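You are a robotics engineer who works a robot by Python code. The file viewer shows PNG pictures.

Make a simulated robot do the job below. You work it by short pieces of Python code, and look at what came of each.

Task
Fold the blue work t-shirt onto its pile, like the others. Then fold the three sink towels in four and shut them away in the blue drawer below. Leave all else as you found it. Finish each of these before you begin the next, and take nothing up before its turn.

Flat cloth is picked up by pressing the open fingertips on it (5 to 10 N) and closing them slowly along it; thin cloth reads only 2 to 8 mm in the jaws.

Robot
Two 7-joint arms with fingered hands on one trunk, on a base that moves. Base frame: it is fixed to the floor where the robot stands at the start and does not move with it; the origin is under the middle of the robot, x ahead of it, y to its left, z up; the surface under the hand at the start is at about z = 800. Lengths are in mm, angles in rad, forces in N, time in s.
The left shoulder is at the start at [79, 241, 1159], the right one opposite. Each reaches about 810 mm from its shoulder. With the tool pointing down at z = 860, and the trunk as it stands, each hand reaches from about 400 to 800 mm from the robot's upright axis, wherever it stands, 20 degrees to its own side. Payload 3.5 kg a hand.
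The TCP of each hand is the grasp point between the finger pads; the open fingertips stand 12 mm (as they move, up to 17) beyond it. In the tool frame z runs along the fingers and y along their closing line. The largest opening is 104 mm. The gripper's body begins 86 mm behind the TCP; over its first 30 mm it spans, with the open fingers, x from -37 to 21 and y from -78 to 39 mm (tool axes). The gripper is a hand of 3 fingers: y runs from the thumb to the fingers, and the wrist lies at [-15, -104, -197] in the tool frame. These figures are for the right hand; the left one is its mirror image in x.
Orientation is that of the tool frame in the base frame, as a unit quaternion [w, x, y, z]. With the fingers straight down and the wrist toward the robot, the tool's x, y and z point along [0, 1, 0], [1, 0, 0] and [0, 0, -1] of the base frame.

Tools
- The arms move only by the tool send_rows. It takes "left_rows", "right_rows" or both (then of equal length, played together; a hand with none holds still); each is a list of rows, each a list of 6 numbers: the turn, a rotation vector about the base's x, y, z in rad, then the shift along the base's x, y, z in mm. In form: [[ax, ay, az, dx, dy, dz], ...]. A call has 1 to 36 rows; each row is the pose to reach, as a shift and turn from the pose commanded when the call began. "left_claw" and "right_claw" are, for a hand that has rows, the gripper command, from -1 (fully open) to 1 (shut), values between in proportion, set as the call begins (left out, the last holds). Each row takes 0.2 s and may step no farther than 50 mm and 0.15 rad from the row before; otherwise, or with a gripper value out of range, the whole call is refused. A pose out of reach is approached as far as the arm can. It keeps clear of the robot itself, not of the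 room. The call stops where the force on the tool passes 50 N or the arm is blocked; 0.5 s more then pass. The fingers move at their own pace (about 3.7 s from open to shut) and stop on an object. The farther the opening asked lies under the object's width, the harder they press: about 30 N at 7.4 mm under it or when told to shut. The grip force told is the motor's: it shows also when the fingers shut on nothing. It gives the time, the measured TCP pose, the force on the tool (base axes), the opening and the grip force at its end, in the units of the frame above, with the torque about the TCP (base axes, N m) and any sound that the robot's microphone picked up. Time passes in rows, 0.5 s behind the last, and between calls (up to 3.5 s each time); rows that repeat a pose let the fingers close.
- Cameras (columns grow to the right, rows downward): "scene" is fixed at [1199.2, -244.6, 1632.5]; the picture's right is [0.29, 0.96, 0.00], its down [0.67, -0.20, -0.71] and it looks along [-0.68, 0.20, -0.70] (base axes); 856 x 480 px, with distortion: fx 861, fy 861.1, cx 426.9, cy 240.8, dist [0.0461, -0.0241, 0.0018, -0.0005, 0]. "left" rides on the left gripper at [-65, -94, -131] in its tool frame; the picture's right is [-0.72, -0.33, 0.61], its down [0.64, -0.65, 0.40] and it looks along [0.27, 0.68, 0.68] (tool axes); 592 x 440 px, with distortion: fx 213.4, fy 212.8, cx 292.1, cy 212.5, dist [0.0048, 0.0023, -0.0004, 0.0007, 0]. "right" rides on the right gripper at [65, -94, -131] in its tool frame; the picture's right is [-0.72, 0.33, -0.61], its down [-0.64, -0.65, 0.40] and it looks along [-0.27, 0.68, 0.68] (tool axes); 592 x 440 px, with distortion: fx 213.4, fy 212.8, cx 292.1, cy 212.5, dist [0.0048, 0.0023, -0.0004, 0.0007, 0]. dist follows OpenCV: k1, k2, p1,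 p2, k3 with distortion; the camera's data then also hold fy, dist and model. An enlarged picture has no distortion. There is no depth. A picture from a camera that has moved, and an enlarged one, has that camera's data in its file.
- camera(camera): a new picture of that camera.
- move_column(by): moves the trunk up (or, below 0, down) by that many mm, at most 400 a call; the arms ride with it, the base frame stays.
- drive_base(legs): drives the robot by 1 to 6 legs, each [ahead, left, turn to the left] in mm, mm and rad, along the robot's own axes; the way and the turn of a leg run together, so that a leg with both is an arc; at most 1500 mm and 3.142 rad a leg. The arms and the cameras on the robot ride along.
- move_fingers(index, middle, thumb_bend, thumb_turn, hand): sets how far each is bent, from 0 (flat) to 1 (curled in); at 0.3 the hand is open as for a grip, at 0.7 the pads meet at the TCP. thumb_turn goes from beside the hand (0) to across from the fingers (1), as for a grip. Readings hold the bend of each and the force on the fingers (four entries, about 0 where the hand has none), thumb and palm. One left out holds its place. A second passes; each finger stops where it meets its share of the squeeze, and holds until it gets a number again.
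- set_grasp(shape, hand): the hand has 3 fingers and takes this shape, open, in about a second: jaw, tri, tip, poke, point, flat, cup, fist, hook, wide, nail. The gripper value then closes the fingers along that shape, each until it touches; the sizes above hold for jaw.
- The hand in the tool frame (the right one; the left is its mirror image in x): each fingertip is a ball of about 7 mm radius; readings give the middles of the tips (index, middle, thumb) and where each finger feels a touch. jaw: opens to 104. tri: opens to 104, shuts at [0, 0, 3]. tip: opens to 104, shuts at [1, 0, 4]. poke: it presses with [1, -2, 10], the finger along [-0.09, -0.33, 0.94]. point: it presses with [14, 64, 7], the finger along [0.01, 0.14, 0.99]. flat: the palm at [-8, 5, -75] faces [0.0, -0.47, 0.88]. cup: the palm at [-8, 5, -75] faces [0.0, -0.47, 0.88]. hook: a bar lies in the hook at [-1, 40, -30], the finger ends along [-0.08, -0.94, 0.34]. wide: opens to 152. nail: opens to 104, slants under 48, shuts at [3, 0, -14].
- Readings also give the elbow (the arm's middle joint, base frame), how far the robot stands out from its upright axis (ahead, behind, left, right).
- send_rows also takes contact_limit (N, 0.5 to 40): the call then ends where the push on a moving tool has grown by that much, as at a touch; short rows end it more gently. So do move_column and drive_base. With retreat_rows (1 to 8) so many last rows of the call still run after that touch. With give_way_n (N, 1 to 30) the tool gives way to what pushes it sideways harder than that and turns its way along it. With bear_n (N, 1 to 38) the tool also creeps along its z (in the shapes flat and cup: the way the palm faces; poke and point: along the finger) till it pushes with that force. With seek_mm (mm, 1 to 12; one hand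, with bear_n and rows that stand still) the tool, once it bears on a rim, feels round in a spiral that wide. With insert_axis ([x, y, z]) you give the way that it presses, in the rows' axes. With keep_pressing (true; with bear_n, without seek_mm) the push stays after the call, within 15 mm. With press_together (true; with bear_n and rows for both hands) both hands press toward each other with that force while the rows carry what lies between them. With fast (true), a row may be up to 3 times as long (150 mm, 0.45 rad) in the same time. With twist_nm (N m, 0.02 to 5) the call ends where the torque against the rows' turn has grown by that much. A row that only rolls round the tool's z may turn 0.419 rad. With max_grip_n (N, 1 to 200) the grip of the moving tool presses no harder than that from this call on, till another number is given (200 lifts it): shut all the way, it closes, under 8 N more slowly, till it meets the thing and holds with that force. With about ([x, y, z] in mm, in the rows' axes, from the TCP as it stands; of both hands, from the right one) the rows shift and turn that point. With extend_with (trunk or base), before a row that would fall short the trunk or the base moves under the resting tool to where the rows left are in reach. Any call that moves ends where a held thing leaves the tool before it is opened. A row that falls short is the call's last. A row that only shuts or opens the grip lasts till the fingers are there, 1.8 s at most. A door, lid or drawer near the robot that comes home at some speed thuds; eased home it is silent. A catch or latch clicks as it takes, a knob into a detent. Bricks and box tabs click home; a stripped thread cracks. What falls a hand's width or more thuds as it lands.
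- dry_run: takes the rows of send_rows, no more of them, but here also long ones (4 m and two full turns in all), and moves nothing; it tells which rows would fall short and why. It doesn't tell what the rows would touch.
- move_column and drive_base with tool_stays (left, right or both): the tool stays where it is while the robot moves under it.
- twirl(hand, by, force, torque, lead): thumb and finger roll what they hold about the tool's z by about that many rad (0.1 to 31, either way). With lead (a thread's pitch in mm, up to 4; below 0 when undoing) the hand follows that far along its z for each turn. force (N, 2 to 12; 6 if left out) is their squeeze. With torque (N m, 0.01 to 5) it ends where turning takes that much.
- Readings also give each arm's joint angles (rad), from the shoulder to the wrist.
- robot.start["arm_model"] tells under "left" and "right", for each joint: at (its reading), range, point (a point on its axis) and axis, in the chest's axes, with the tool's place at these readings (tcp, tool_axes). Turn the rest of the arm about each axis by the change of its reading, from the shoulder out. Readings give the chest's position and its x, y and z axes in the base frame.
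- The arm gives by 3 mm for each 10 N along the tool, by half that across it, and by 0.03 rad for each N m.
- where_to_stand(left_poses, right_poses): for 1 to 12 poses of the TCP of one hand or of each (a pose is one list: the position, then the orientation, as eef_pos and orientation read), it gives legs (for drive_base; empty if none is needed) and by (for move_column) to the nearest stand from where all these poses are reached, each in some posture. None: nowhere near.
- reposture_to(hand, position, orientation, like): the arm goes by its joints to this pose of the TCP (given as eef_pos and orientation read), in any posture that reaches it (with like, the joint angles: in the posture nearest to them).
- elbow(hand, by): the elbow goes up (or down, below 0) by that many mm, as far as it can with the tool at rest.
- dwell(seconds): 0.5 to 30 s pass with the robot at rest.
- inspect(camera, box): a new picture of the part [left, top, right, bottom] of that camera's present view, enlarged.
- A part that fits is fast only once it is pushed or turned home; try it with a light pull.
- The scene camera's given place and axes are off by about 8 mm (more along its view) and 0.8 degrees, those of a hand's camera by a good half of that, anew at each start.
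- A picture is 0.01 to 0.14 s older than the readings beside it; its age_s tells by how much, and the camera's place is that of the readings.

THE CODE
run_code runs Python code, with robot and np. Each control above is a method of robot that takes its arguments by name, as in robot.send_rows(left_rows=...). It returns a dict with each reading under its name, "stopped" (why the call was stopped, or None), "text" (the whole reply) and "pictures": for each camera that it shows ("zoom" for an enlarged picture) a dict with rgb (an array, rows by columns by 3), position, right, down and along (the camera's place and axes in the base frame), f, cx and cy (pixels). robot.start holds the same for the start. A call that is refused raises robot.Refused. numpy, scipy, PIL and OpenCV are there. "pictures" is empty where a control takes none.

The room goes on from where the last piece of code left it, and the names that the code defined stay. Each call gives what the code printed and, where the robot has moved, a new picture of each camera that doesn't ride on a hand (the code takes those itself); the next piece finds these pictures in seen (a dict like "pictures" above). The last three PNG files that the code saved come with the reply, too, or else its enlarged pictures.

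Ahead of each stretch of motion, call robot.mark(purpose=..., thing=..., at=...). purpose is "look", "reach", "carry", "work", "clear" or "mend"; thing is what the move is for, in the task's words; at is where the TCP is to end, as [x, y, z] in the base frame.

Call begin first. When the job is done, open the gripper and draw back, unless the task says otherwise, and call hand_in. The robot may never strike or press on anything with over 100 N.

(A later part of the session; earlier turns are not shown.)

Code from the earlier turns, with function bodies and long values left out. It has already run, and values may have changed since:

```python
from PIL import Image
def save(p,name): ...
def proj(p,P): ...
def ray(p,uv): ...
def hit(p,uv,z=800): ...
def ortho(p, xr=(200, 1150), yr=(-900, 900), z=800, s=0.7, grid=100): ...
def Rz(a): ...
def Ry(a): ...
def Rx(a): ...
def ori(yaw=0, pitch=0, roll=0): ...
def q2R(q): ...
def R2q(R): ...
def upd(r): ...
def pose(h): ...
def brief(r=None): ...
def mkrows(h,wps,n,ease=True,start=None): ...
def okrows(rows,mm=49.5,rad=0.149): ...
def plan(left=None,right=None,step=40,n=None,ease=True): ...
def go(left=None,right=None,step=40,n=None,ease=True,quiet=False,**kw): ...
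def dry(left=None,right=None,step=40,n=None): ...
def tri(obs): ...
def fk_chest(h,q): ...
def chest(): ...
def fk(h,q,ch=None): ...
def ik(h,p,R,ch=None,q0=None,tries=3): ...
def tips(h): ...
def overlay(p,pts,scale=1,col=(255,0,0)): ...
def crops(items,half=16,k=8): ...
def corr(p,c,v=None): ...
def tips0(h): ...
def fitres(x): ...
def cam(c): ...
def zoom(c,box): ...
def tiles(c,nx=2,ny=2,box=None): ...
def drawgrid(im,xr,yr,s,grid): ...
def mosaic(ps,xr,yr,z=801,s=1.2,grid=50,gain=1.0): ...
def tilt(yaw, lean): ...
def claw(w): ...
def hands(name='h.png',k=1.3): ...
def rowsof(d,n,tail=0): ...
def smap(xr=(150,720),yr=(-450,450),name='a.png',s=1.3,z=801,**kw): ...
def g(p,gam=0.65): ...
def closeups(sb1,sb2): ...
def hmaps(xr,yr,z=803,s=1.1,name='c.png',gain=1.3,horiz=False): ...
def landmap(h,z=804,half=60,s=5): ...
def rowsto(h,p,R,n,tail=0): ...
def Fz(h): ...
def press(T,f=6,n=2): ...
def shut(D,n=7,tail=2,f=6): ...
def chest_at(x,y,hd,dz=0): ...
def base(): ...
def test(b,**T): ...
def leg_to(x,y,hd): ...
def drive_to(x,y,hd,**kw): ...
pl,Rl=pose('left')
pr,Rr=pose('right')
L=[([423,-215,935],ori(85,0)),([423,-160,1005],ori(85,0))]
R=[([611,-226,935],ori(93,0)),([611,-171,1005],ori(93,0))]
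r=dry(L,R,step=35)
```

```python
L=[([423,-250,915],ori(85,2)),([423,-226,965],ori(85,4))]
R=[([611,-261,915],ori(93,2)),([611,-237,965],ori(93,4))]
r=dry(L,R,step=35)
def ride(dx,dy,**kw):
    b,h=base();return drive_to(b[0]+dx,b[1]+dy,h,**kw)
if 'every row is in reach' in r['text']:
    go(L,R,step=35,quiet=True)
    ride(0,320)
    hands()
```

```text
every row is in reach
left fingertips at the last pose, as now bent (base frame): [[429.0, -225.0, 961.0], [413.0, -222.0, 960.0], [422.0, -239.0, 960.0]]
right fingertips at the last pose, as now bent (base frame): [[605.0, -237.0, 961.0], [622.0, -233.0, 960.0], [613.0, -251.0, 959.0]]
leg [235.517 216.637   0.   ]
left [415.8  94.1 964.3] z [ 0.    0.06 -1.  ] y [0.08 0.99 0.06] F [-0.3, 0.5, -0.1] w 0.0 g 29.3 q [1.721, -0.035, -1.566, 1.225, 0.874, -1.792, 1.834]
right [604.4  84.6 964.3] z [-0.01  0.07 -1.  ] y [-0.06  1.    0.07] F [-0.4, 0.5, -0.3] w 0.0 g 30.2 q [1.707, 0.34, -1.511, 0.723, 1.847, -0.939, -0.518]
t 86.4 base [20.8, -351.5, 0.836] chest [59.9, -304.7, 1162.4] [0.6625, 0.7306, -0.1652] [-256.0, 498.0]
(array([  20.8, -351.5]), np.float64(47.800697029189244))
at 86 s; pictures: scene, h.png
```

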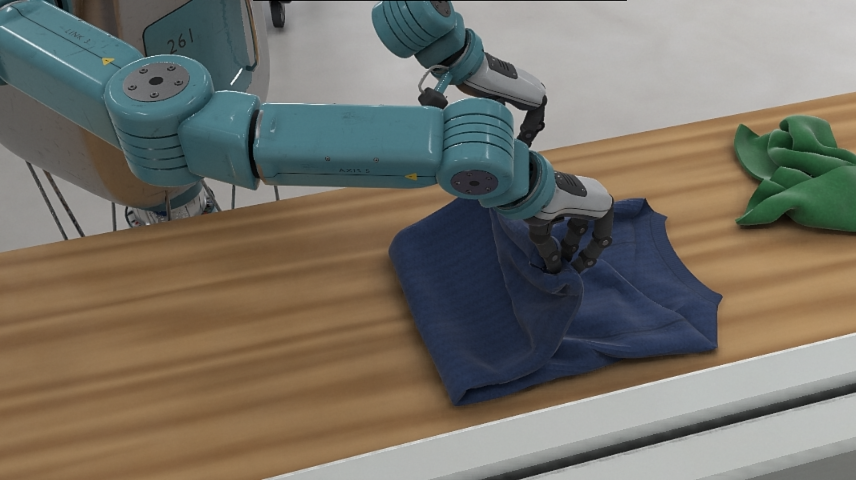

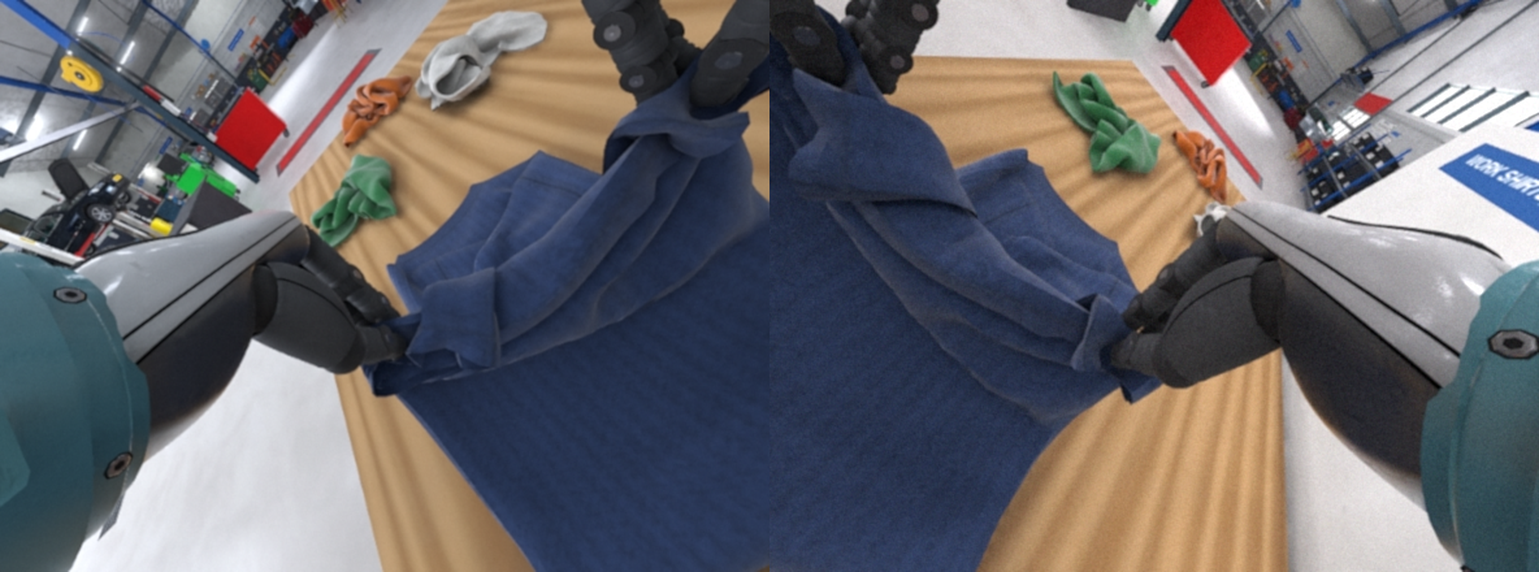

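```python
for b in((70,-110,53),(60,-120,53)):
    test(b,left=[([414,205,905],ori(85,0)),([414,257,838],ori(85,-22)),([414,310,835],ori(85,-10))],right=[([616,195,905],ori(93,0)),([616,268,838],ori(93,-22)),([616,320,835],ori(93,-10))])
L=[([413,92,915],ori(85,0))];R=[([616,90,915],ori(93,0))]
r=dry(L,R,step=25)
if 'every row is in reach' in r['text']:
    go(L,R,step=25,quiet=True)
    ride(0,115)
    hands()
```

```text
(70, -110, 53)
   l 0 [ 1.57 -0.2  -1.6   1.48  0.88 -1.94  2.14]
   l 0 [ 1.44 -0.02 -1.51  1.27  1.02 -1.62  1.84]
   l 0 [ 1.49 -0.   -1.61  1.26  0.89 -1.59  1.86]
   r 0 [ 1.63  0.99 -1.61  1.65  1.53 -0.8  -0.05]
   r 0 [ 1.58  0.39 -1.64  0.84  1.62 -1.13 -0.26]
   r 0 [ 1.54  0.34 -1.6   0.74  1.68 -0.93 -0.36]
(60, -120, 53)
   l 0 [ 1.58 -0.21 -1.6   1.42  0.87 -1.91  2.1 ]
   l 0 [ 1.45 -0.05 -1.5   1.18  1.02 -1.6   1.79]
   l 0 [ 1.5  -0.03 -1.61  1.18  0.9  -1.56  1.82]
   r 0 [ 1.64  0.96 -1.61  1.57  1.58 -0.8  -0.11]
   r 0 [ 1.59  0.31 -1.66  0.67  1.68 -1.13 -0.37]
   r 0 [ 1.54  0.24 -1.59  0.52  1.76 -0.95 -0.51]
right hand would fall short: row 4 (row 4: the arm is stretched; short by 3.0 mm and 0.0 rad; the last pose is in reach with the trunk moved by -150.0 mm; with extend_with the robot looks for a place from which the rows are in reach)
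left fingertips at the last pose, as now bent (base frame): [[419.0, 93.0, 911.0], [402.0, 96.0, 910.0], [412.0, 79.0, 911.0]]
right fingertips at the last pose, as now bent (base frame): [[610.0, 90.0, 912.0], [627.0, 94.0, 910.0], [618.0, 75.0, 911.0]]
at 86 s; pictures: scene
```

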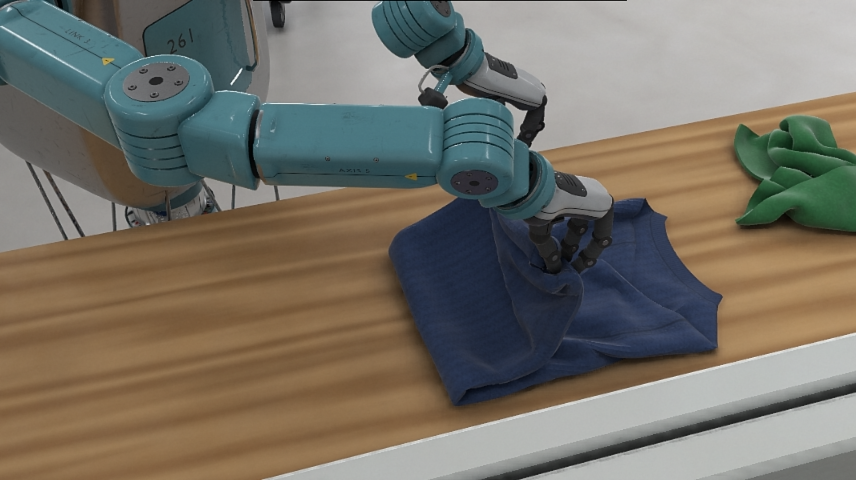

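```python
L=[([412,84,920],ori(85,2))];R=[([614,78,920],ori(93,2))]
r=dry(L,R,step=25)
if 'every row is in reach' in r['text']:
    go(L,R,step=25,quiet=True)
    ride(0,120)
    drive_to(80,-100,52,tool_stays='both')
    hands()
```

```text
every row is in reach
left fingertips at the last pose, as now bent (base frame): [[418.0, 85.0, 916.0], [401.0, 88.0, 915.0], [411.0, 71.0, 916.0]]
right fingertips at the last pose, as now bent (base frame): [[608.0, 78.0, 917.0], [625.0, 82.0, 915.0], [616.0, 63.0, 916.0]]
leg [88.898 80.605  0.   ]
left [415.2 205.6 919.8] z [ 0.01  0.04 -1.  ] y [0.08 1.   0.04] F [-0.1, 0.2, 1.0] w 0.0 g 30.4 q [1.635, -0.031, -1.587, 1.243, 0.834, -1.758, 1.883]
right [617.1 199.2 919.7] z [-0.    0.04 -1.  ] y [-0.05  1.    0.04] F [-0.4, 0.3, -0.2] w 0.0 g 29.7 q [1.632, 0.302, -1.491, 0.621, 1.838, -0.925, -0.597]
t 89.2 base [18.3, -228.6, 0.832] chest [63.1, -183.4, 1162.4] [0.6623, 0.7307, -0.1654] [-256.0, 498.0]
(array([  18.3, -228.6]), np.float64(47.80879028104167))
leg [138.145  35.636   0.073]
left [415.  206.  919.9] z [ 0.01  0.03 -1.  ] y [0.08 1.   0.03] F [-0.6, 0.7, 0.2] w 0.0 g 30.1 q [1.611, -0.182, -1.611, 1.581, 0.929, -2.009, 2.232]
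right [616.7 200.2 920.2] z [-0.01  0.04 -1.  ] y [-0.05  1.    0.04] F [-0.5, 1.2, -0.2] w 0.0 g 30.0 q [1.676, 1.016, -1.637, 1.731, 1.518, -0.777, 0.012]
t 93.0 base [84.0, -100.1, 0.912] chest [121.6, -52.3, 1162.5] [0.6054, 0.7786, -0.1651] [-256.0, 498.0]
(array([  84. , -100.1]), np.float64(52.1285339245347))
at 93 s; pictures: scene, h.png
```

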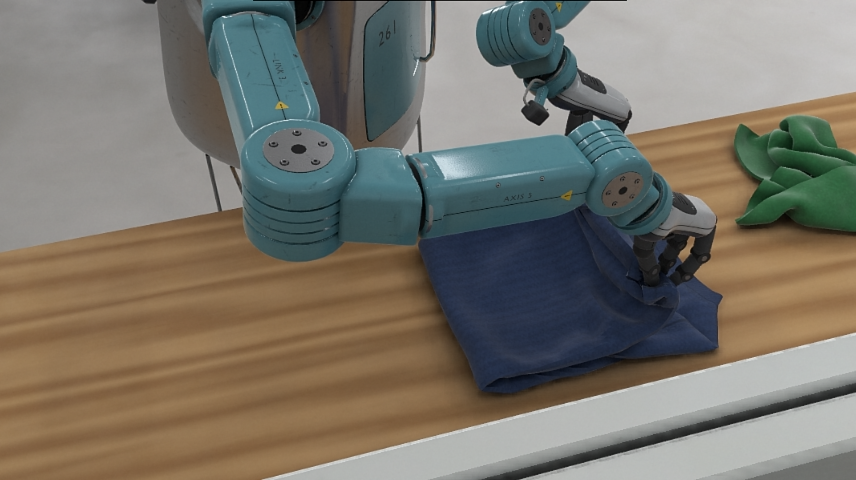

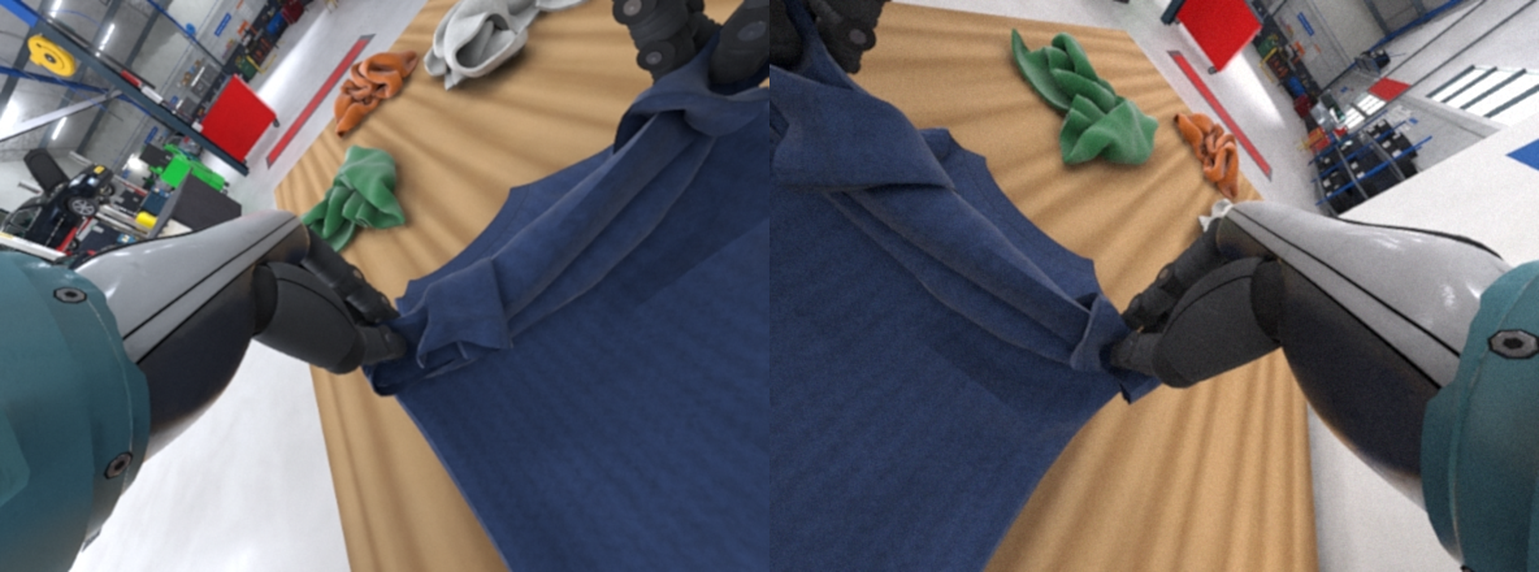

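```python
S=cam('scene');print(hit(S,(480,391),810),hit(S,(421,243),810))
L=[([416,232,880],ori(85,-15)),([416,245,848],ori(85,-28))]
R=[([617,236,880],ori(93,-15)),([617,254,848],ori(93,-28))]
r=dry(L,R,step=22)
if 'every row is in reach' in r['text']:
    go(L,R,step=22)
    smap(xr=(320,700),yr=(-150,420),z=810,s=2,gain=1.4)
    c=zoom('left',[250,60,592,400]);d=zoom('right',[0,60,342,400])
    Image.fromarray(np.hstack([g(c),g(d)])).resize((1657,621),Image.LANCZOS).save('b.png')
```

```text
[634.3667 -17.8747 810.    ] [383.7713 -14.2265 810.    ]
every row is in reach
left fingertips at the last pose, as now bent (base frame): [[422.0, 244.0, 843.0], [405.0, 246.0, 842.0], [415.0, 232.0, 851.0]]
right fingertips at the last pose, as now bent (base frame): [[611.0, 253.0, 845.0], [628.0, 255.0, 842.0], [618.0, 239.0, 852.0]]
left [415.5 245.2 848.1] z [-0.04 -0.47 -0.88] y [ 0.07  0.88 -0.47] F [-0.9, 1.3, 2.1] w 0.0 g 30.2 q [1.468, 0.049, -1.508, 1.377, 1.15, -1.616, 1.895]
right [616.5 254.2 848.2] z [ 0.03 -0.47 -0.88] y [-0.05  0.88 -0.47] F [-1.3, 1.0, 1.6] w 0.0 g 30.5 q [1.639, 0.394, -1.719, 0.935, 1.637, -1.213, -0.182]
t 95.4 base [84.0, -100.0, 0.912] chest [121.4, -52.1, 1162.1] [0.6054, 0.7785, -0.1653] [-256.0, 498.0]
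at 96 s; pictures: scene, a.png, b.png
```

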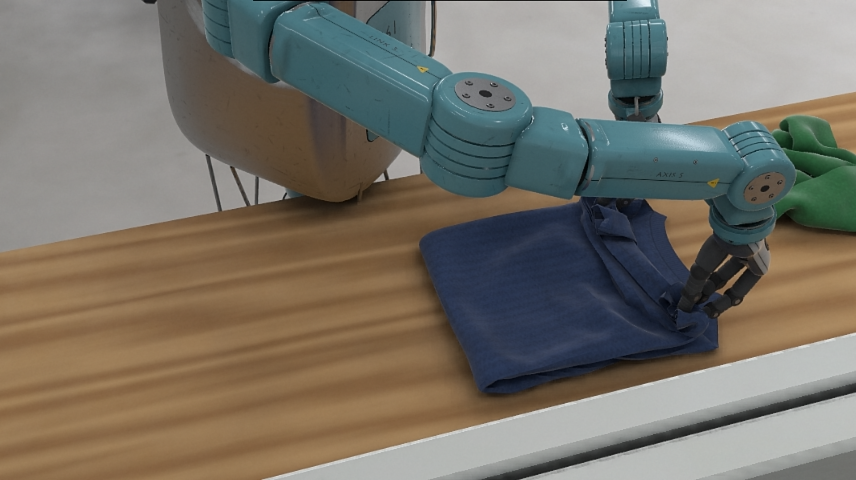

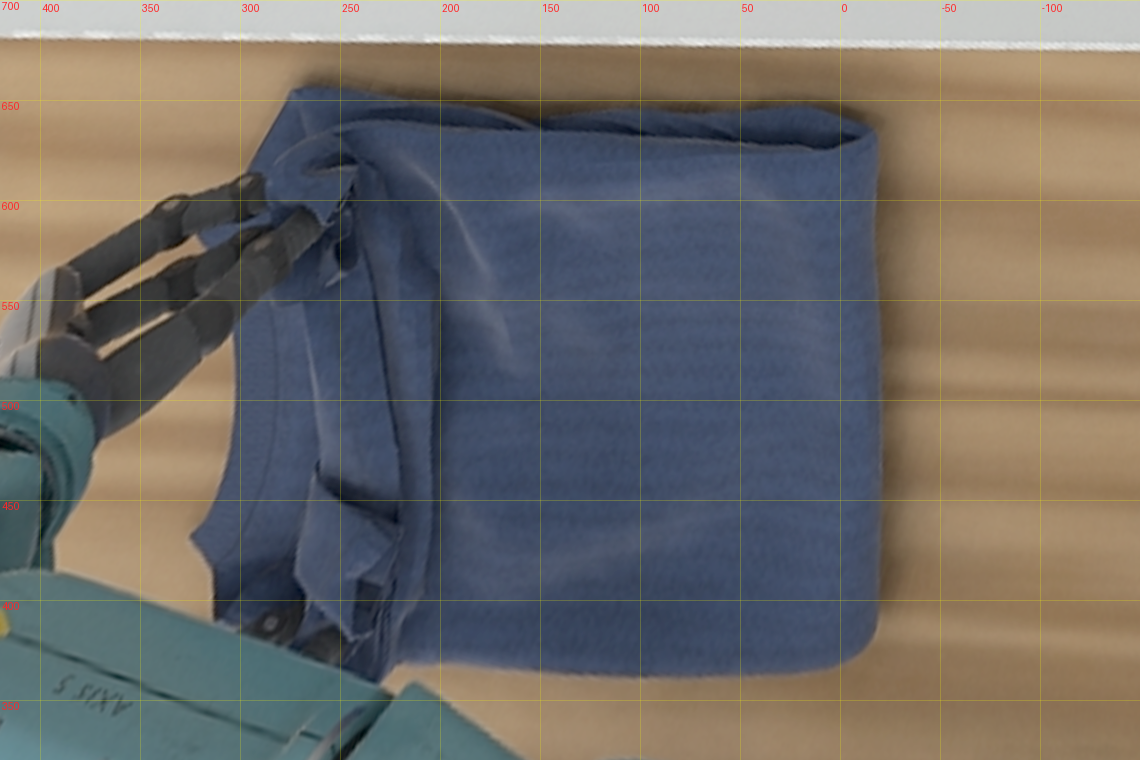

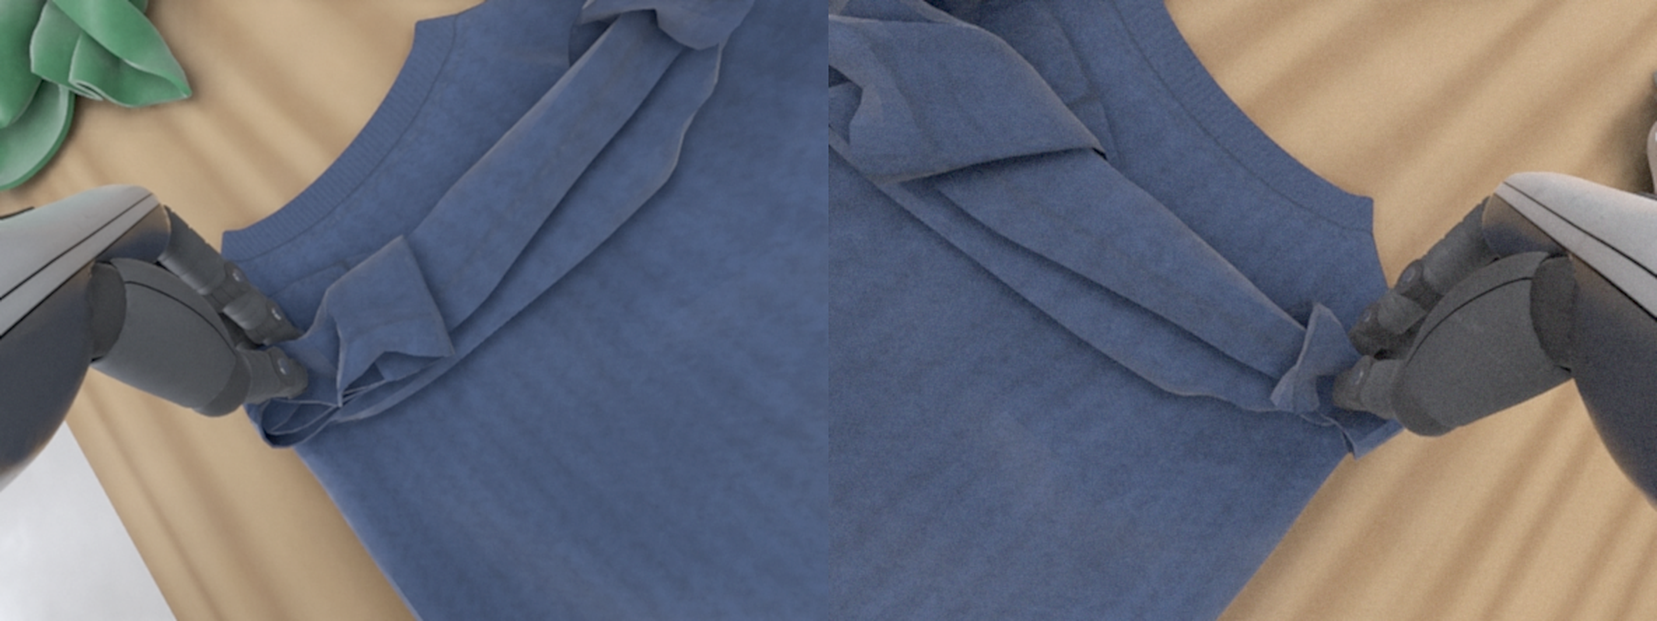

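```python
go([([416,236,846],ori(85,-5))],[([617,243,846],ori(93,-5))],n=7,ease=False,left_claw=claw(50),right_claw=claw(50))
print(tips('left'),tips('right'))
Sx=smap(xr=(320,700),yr=(100,400),z=820,s=2.5,gain=1.4)
c=zoom('left',[200,110,500,390]);d=zoom('right',[92,110,392,390])
Image.fromarray(np.hstack([g(c),g(d)])).resize((1657,621),Image.LANCZOS).save('b.png')
```

```text
left [416.7 235.6 846.6] z [-0.01 -0.08 -1.  ] y [ 0.09  0.99 -0.08] F [-1.3, 0.7, 1.0] w 50.2 g 0.0 q [1.511, -0.087, -1.693, 1.497, 0.888, -1.777, 2.159]
right [617.2 243.2 846.5] z [ 0.   -0.09 -1.  ] y [-0.05  0.99 -0.09] F [-0.6, 0.8, 0.6] w 50.2 g 0.1 q [1.578, 0.759, -1.681, 1.428, 1.51, -0.782, -0.042]
t 97.8 base [84.0, -100.0, 0.912] chest [121.2, -52.2, 1162.9] [0.6055, 0.7787, -0.1646] [-256.0, 498.0]
[[425.1336 265.9116 839.9507]
 [408.4484 267.9192 839.4812]
 [413.8328 202.3476 845.8327]] [[609.9231 274.0132 840.1382]
 [627.0778 275.3135 839.7977]
 [618.8358 209.2503 846.9898]]
at 98 s; pictures: scene, a.png, b.png
```

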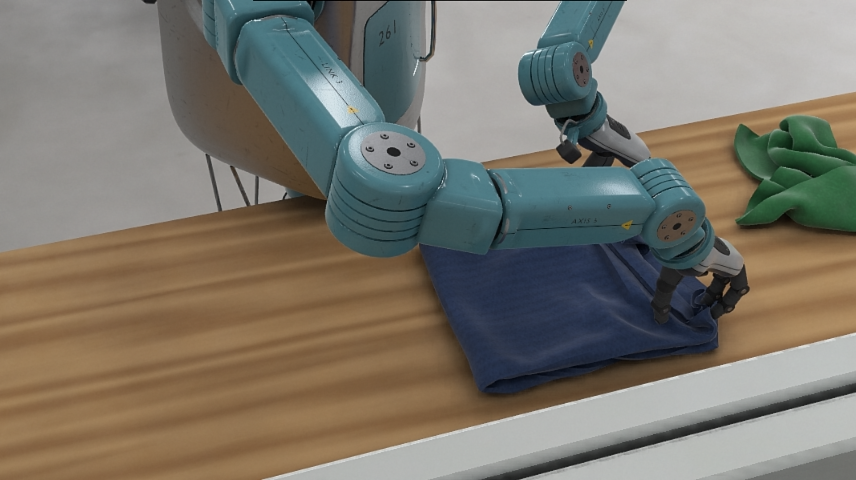

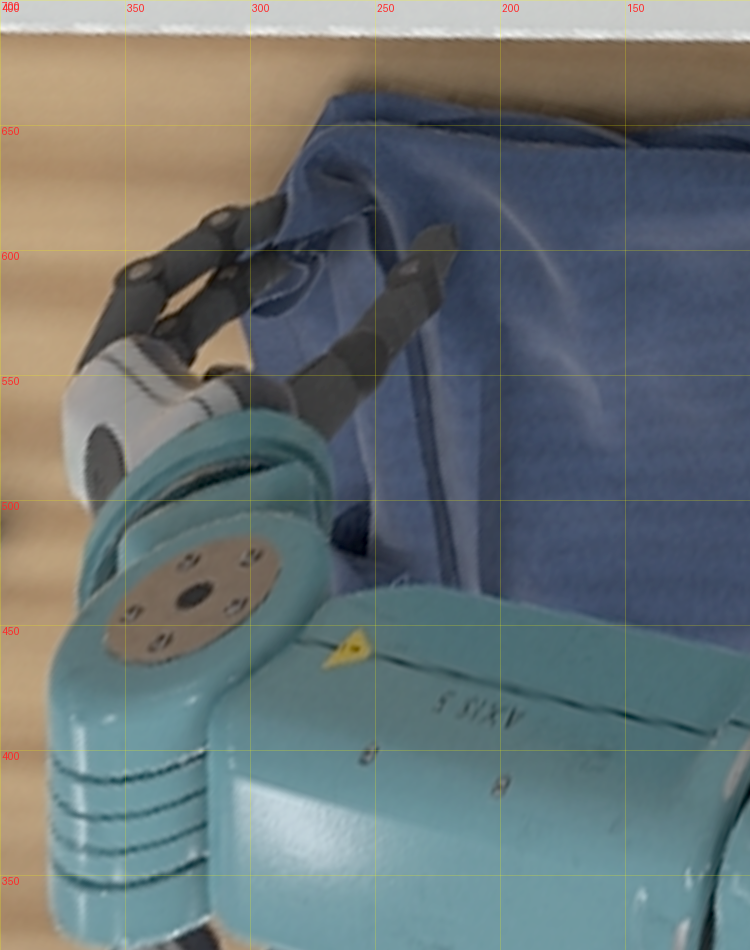

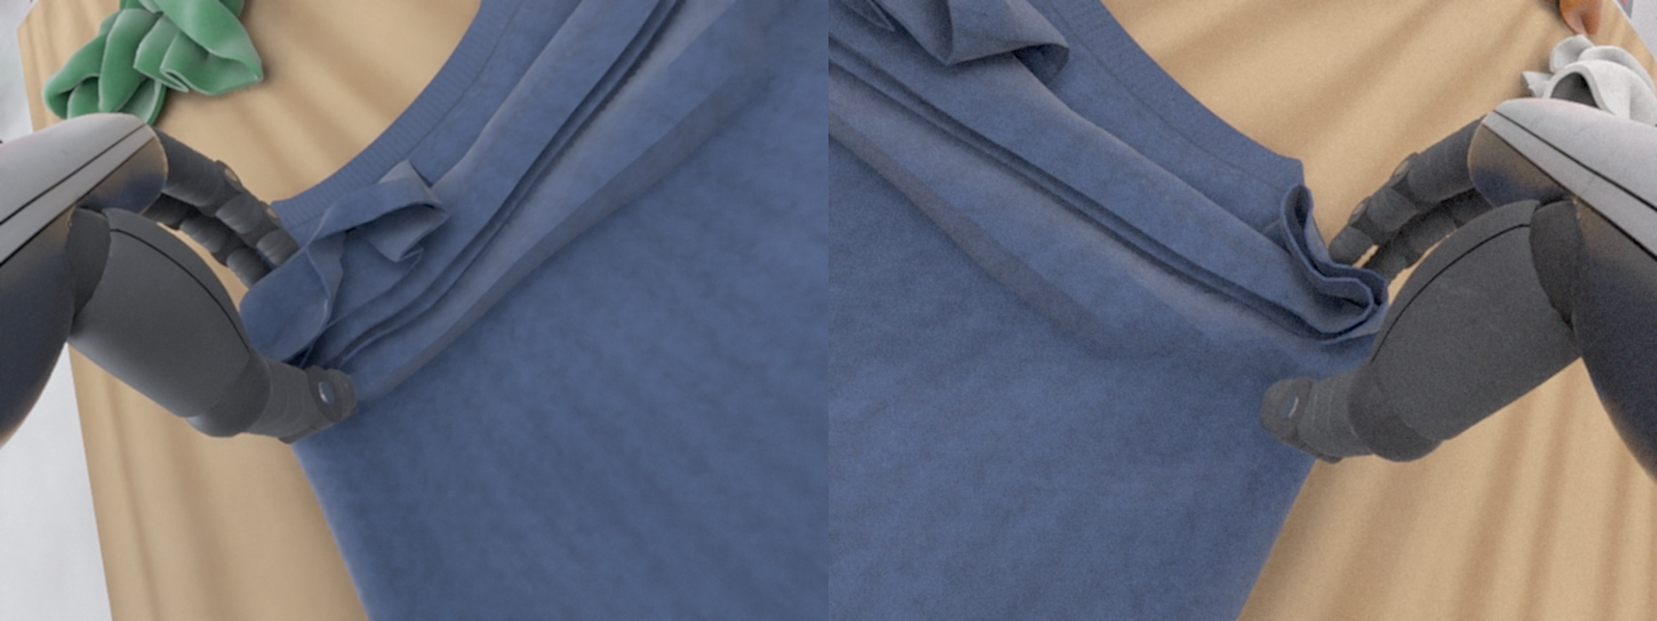

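```python
L=[([420,245,841],ori(85,8)),([424,290,840],ori(85,8)),([427,335,837],ori(85,8))]
R=[([615,255,841],ori(93,8)),([611,295,840],ori(93,8)),([608,338,837],ori(93,8))]
r=dry(L,R,step=20)
if 'every row is in reach' in r['text']:
    go(L,R,step=20)
    Sx=smap(xr=(320,700),yr=(-60,420),z=815,s=2,gain=1.4)
    c=zoom('left',[250,130,592,440]);d=zoom('right',[0,130,342,440])
    Image.fromarray(np.hstack([g(c),g(d)])).resize((1657,621),Image.LANCZOS).save('b.png')
```

```text
every row is in reach
left fingertips at the last pose, as now bent (base frame): [[435.0, 367.0, 837.0], [419.0, 368.0, 837.0], [424.0, 303.0, 829.0]]
right fingertips at the last pose, as now bent (base frame): [[600.0, 370.0, 837.0], [617.0, 371.0, 837.0], [610.0, 306.0, 829.0]]
left [426.9 335.2 836.7] z [ 0.01  0.14 -0.99] y [0.08 0.99 0.14] F [-0.8, 0.4, 0.2] w 50.6 g 0.0 q [1.456, -0.028, -1.695, 1.353, 0.609, -1.742, 1.993]
right [607.6 337.5 836.5] z [-0.01  0.14 -0.99] y [-0.05  0.99  0.14] F [-0.9, -0.2, -0.8] w 50.6 g 0.1 q [1.468, 0.555, -1.587, 1.154, 1.552, -0.559, -0.178]
t 100.5 base [84.0, -100.0, 0.912] chest [121.5, -52.4, 1162.1] [0.6054, 0.7786, -0.1651] [-256.0, 498.0]
at 101 s; pictures: scene, a.png, b.png
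```

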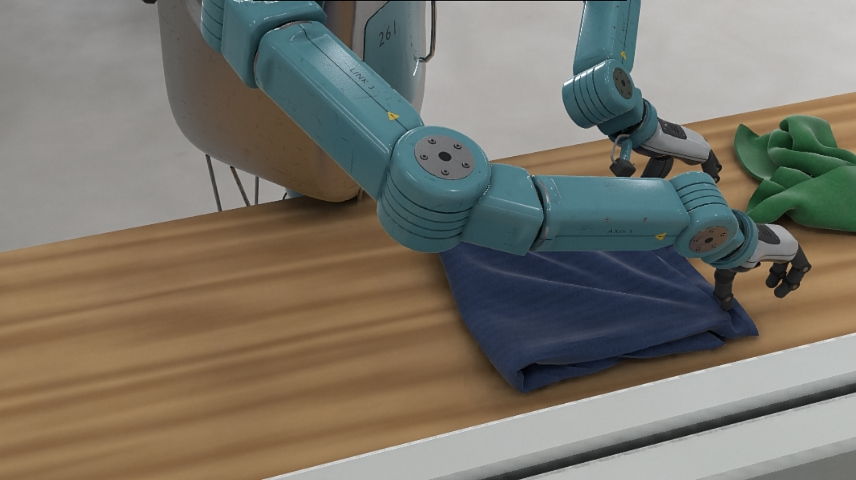

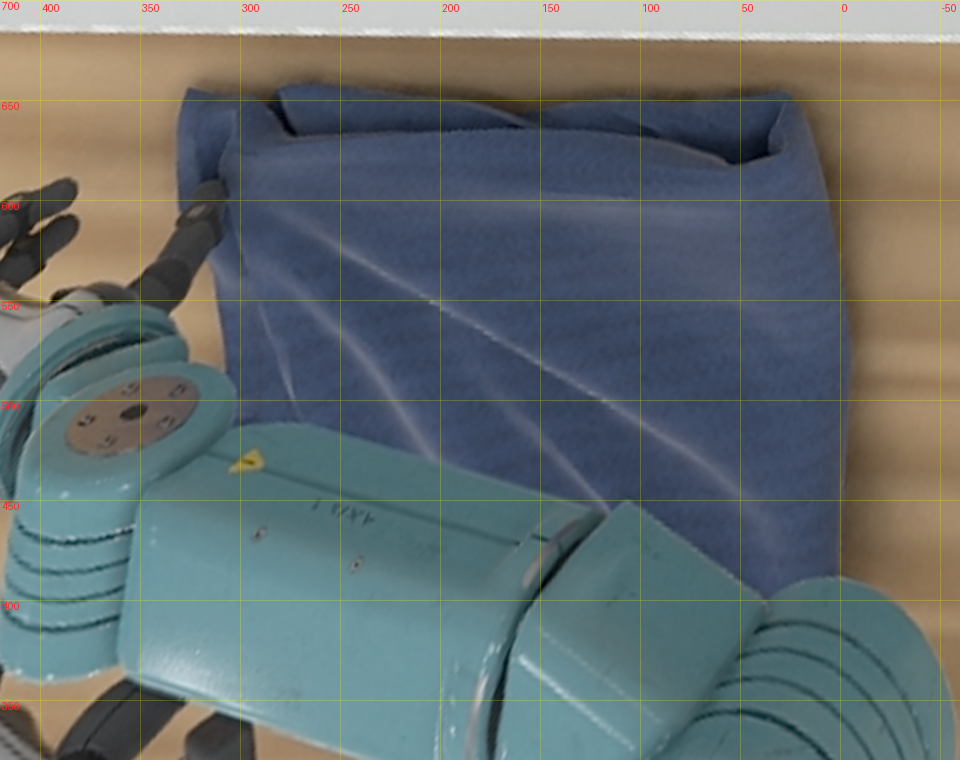

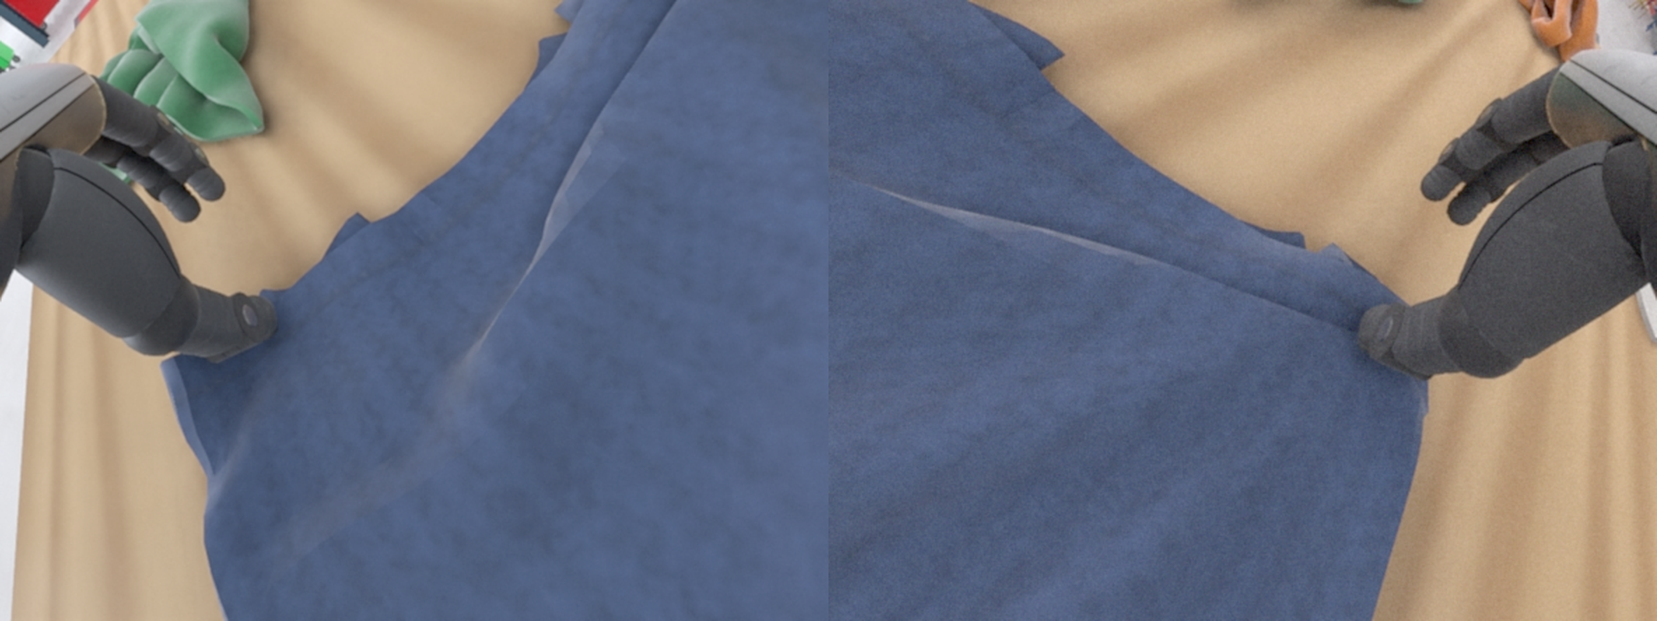

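```python
robot.mark(purpose='mend',thing='blue work t-shirt: ease the hem back',at=[608,315,837])
go([([426,327,838],ori(85,8))],[([608,312,836.5],ori(93,8))],n=4,quiet=True)
robot.mark(purpose='reach',thing='blue work t-shirt: collar end of the folded packet',at=[420,265,818])
L=[([426,320,868],ori(85,4)),([420,275,885],ori(85,1.5))]
R=[([608,308,868],ori(93,4)),([608,272,885],ori(93,1.5))]
go(L,R,step=25,left_claw=claw(58),right_claw=claw(58))
Sx=smap(xr=(320,700),yr=(-60,420),z=815,s=2,gain=1.4)
hmaps((340,700),(-60,380),z=818,s=1.8,horiz=True)
```

```text
left [419.9 274.9 884.6] z [-0.    0.03 -1.  ] y [0.09 1.   0.03] F [-1.2, 1.1, 0.9] w 56.3 g 0.1 q [1.499, -0.052, -1.578, 1.511, 0.74, -1.904, 2.032]
right [607.9 271.5 885.1] z [ 0.    0.03 -1.  ] y [-0.05  1.    0.03] F [0.0, 1.8, -0.3] w 56.3 g 0.1 q [1.613, 0.763, -1.642, 1.478, 1.473, -0.733, 0.028]
t 103.7 base [84.0, -100.0, 0.912] chest [121.5, -52.2, 1162.1] [0.6054, 0.7786, -0.1653] [-256.0, 498.0]
at 104 s; pictures: scene, a.png, c.png
```

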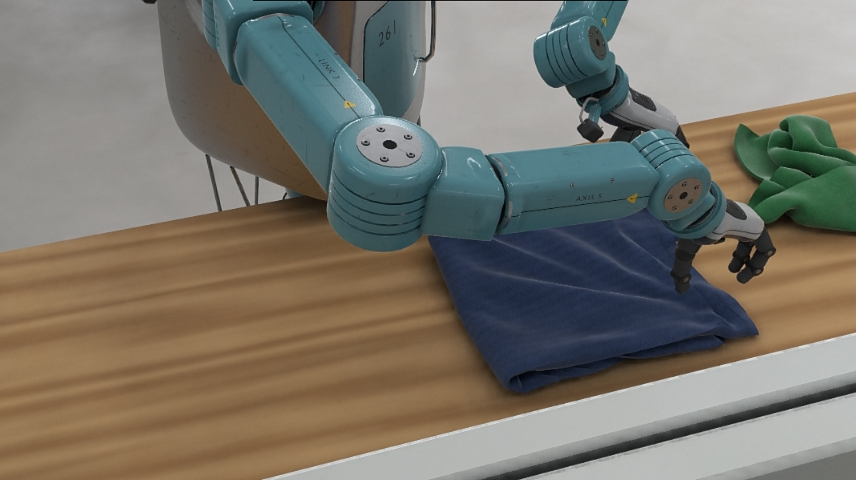

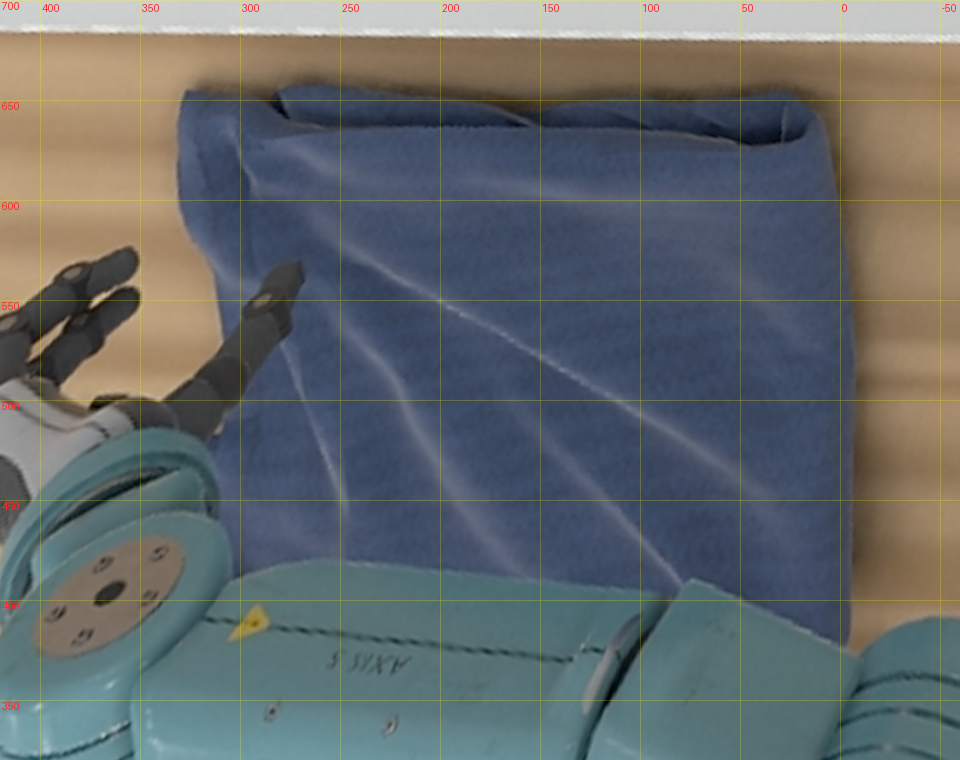

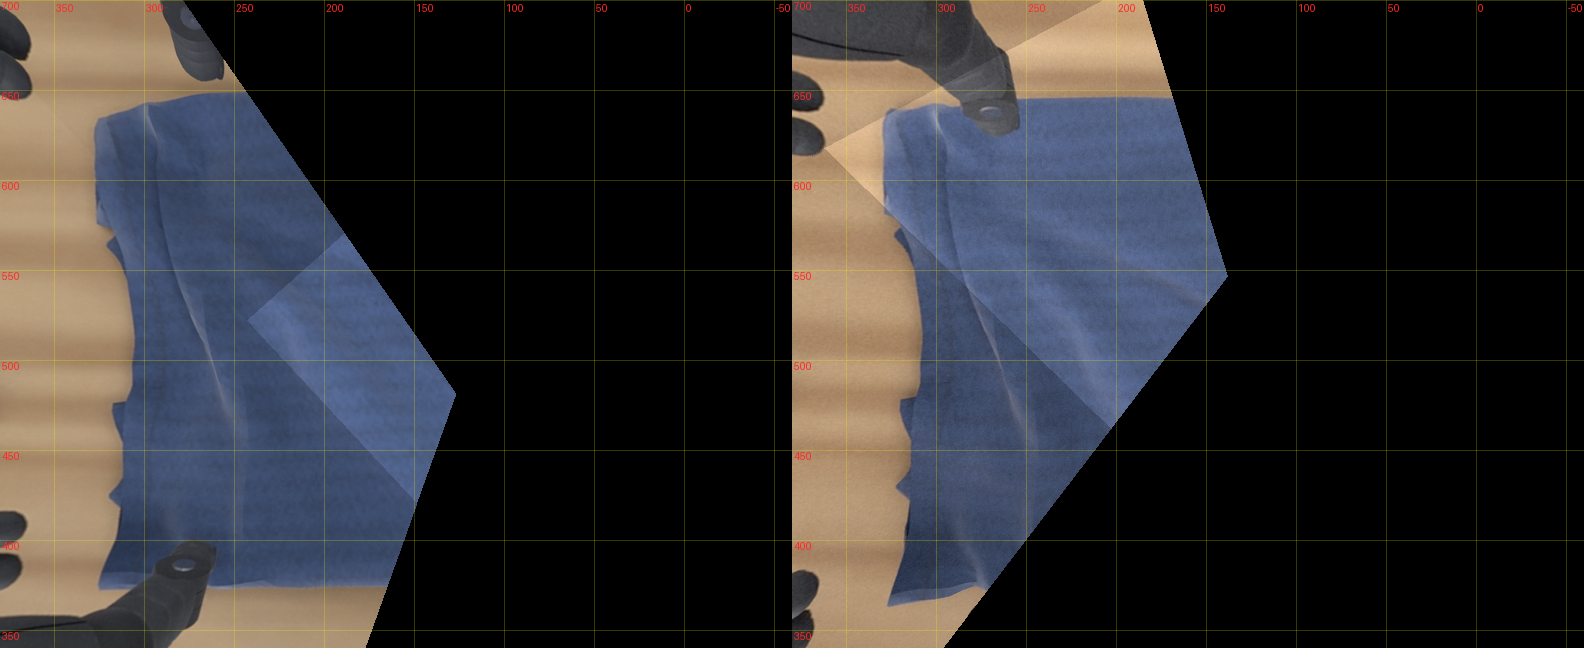

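```python
go([([409,268,840],ori(85,1.5))],[([593,274,840],ori(93,1.5))],n=3,quiet=True)
press({'left':([409,268,821],ori(85,1.5)),'right':([593,274,821],ori(93,1.5))},f=8,n=3)
c=zoom('left',[200,110,500,390]);d=zoom('right',[92,110,392,390])
Image.fromarray(np.hstack([g(c),g(d)])).resize((1657,621),Image.LANCZOS).save('b.png');print(tips('left'),tips('right'))
```

```text
left [408.6 267.6 819.6] z [-0.    0.02 -1.  ] y [0.08 1.   0.02] F [-0.3, 1.3, 6.9] w 57.3 g 0.1 q [1.379, -0.044, -1.656, 1.478, 0.651, -1.824, 2.086]
right [592.4 275.5 818.3] z [-0.01  0.02 -1.  ] y [-0.06  1.    0.02] F [-0.7, -0.4, 10.0] w 59.5 g 0.1 q [1.503, 0.696, -1.695, 1.403, 1.417, -0.604, 0.035]
t 106.5 base [84.0, -100.0, 0.912] chest [120.6, -53.0, 1162.3] [0.6056, 0.7787, -0.164] [-256.0, 498.0]
[[416.9731 302.7838 816.4248]
 [401.1206 304.022  816.2668]
 [405.4494 231.4966 815.951 ]] [[584.77   311.2172 815.1003]
 [601.8753 311.7401 816.4992]
 [594.6219 237.3409 814.6755]]
at 107 s; pictures: scene, b.png
```

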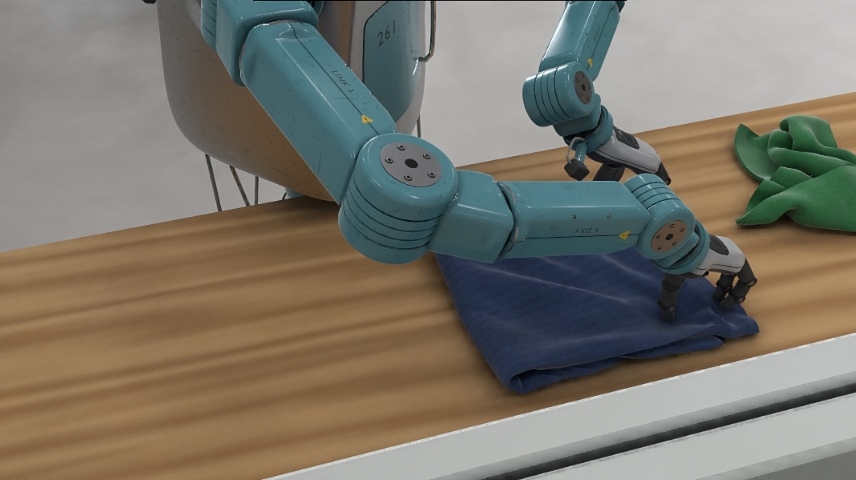

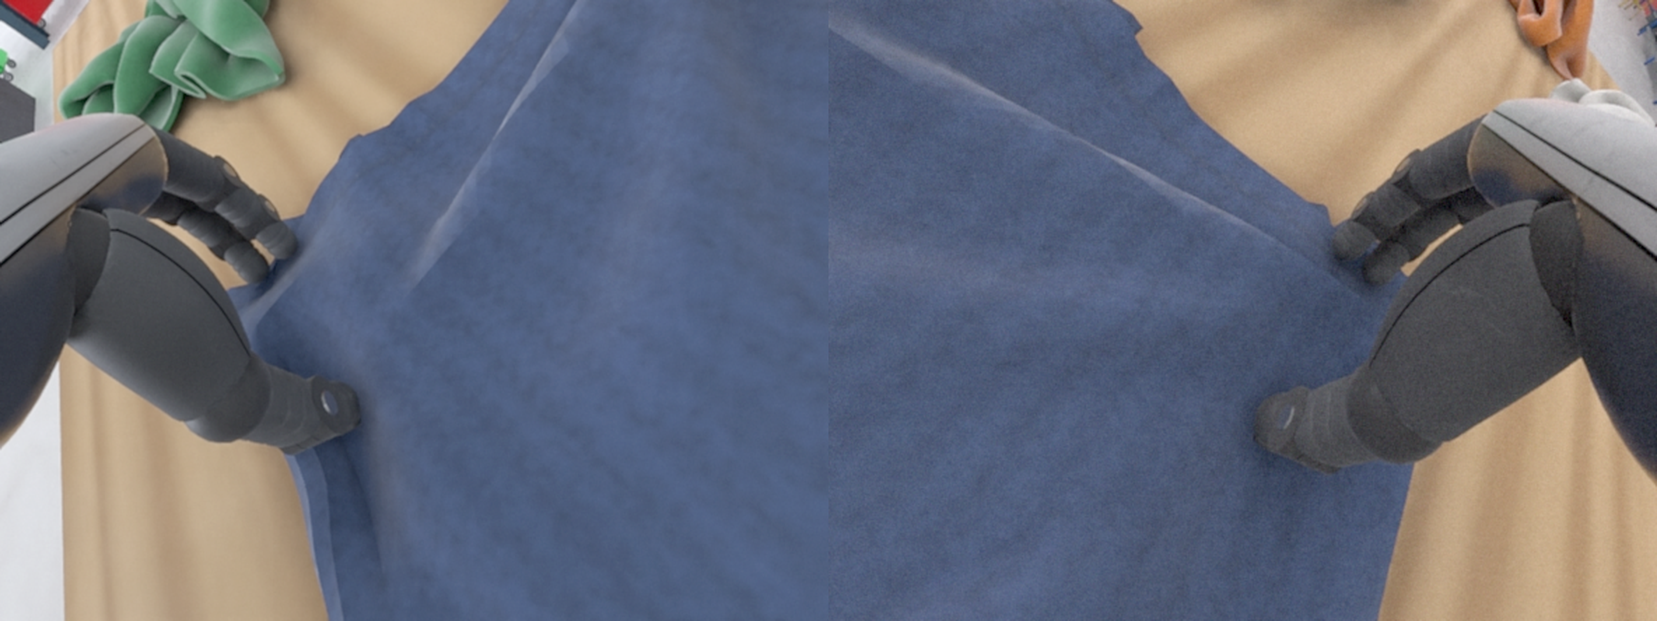

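```python
pl,_=pose('left');pr,_=pose('right')
r=upd(robot.send_rows(left_rows=rowsto('left',pl+[0,-1,-0.5],ori(85,-1),1,2),right_rows=rowsto('right',pr+[0,-3,0],ori(93,-1.5),1,2),bear_n=8));brief(r)
shut({'left':[-2,-24,0],'right':[1,-24,0]},n=11,tail=2,f=8)
robot.mark(purpose='carry',thing='blue work t-shirt: onto its pile',at=[400,-780,880])
pl,Rl=pose('left');pr,Rr=pose('right')
go([(pl+[-2,-18,55],ori(85,3))],[(pr+[2,-18,55],ori(93,3))],n=4)
a=zoom('scene',[480,200,800,400]);Image.fromarray(g(a)).save('a.png')
c=zoom('left',[200,110,500,390]);d=zoom('right',[92,110,392,390])
Image.fromarray(np.hstack([g(c),g(d)])).resize((1657,621),Image.LANCZOS).save('b.png')
```

```text
left [409.2 267.9 818.9] z [ 0.   -0.01 -1.  ] y [ 0.09  1.   -0.01] F [-1.3, 0.6, 8.7] w 40.0 g 0.1 q [1.375, -0.031, -1.639, 1.48, 0.663, -1.806, 2.072]
right [592.6 273.6 817.4] z [ 0.   -0.02 -1.  ] y [-0.05  1.   -0.02] F [0.0, 0.7, 6.8] w 57.0 g 0.1 q [1.518, 0.675, -1.703, 1.389, 1.41, -0.653, 0.052]
t 109.4 base [84.0, -100.0, 0.912] chest [120.6, -52.9, 1162.3] [0.6055, 0.7787, -0.1642] [-256.0, 498.0]
left [407.5 244.7 820.1] z [ 0.01 -0.01 -1.  ] y [ 0.09  1.   -0.01] F [0.9, 2.5, 7.3] w 6.7 g 30.0 q [1.356, -0.066, -1.639, 1.508, 0.654, -1.855, 2.112]
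right [592.8 249.6 819.1] z [ 0.   -0.02 -1.  ] y [-0.05  1.   -0.02] F [-1.4, 1.9, 9.4] w 2.2 g 29.5 q [1.517, 0.761, -1.707, 1.497, 1.367, -0.649, 0.096]
t 112.8 base [84.0, -100.0, 0.912] chest [120.6, -52.7, 1162.2] [0.6056, 0.7786, -0.1644] [-256.0, 498.0]
left [405.1 225.5 871.2] z [-0.    0.04 -1.  ] y [0.09 0.99 0.04] F [0.5, 0.9, 0.9] w 4.8 g 30.1 q [1.431, -0.117, -1.604, 1.587, 0.71, -2.007, 2.147]
right [595.5 230.  869.4] z [-0.    0.05 -1.  ] y [-0.05  1.    0.05] F [-1.9, -0.1, -1.4] w 0.3 g 29.8 q [1.567, 0.901, -1.658, 1.669, 1.368, -0.672, 0.115]
t 114.2 base [84.0, -100.0, 0.912] chest [121.2, -52.6, 1163.4] [0.6055, 0.7787, -0.1641] [-256.0, 498.0]
at 115 s; pictures: scene, a.png, b.png
```

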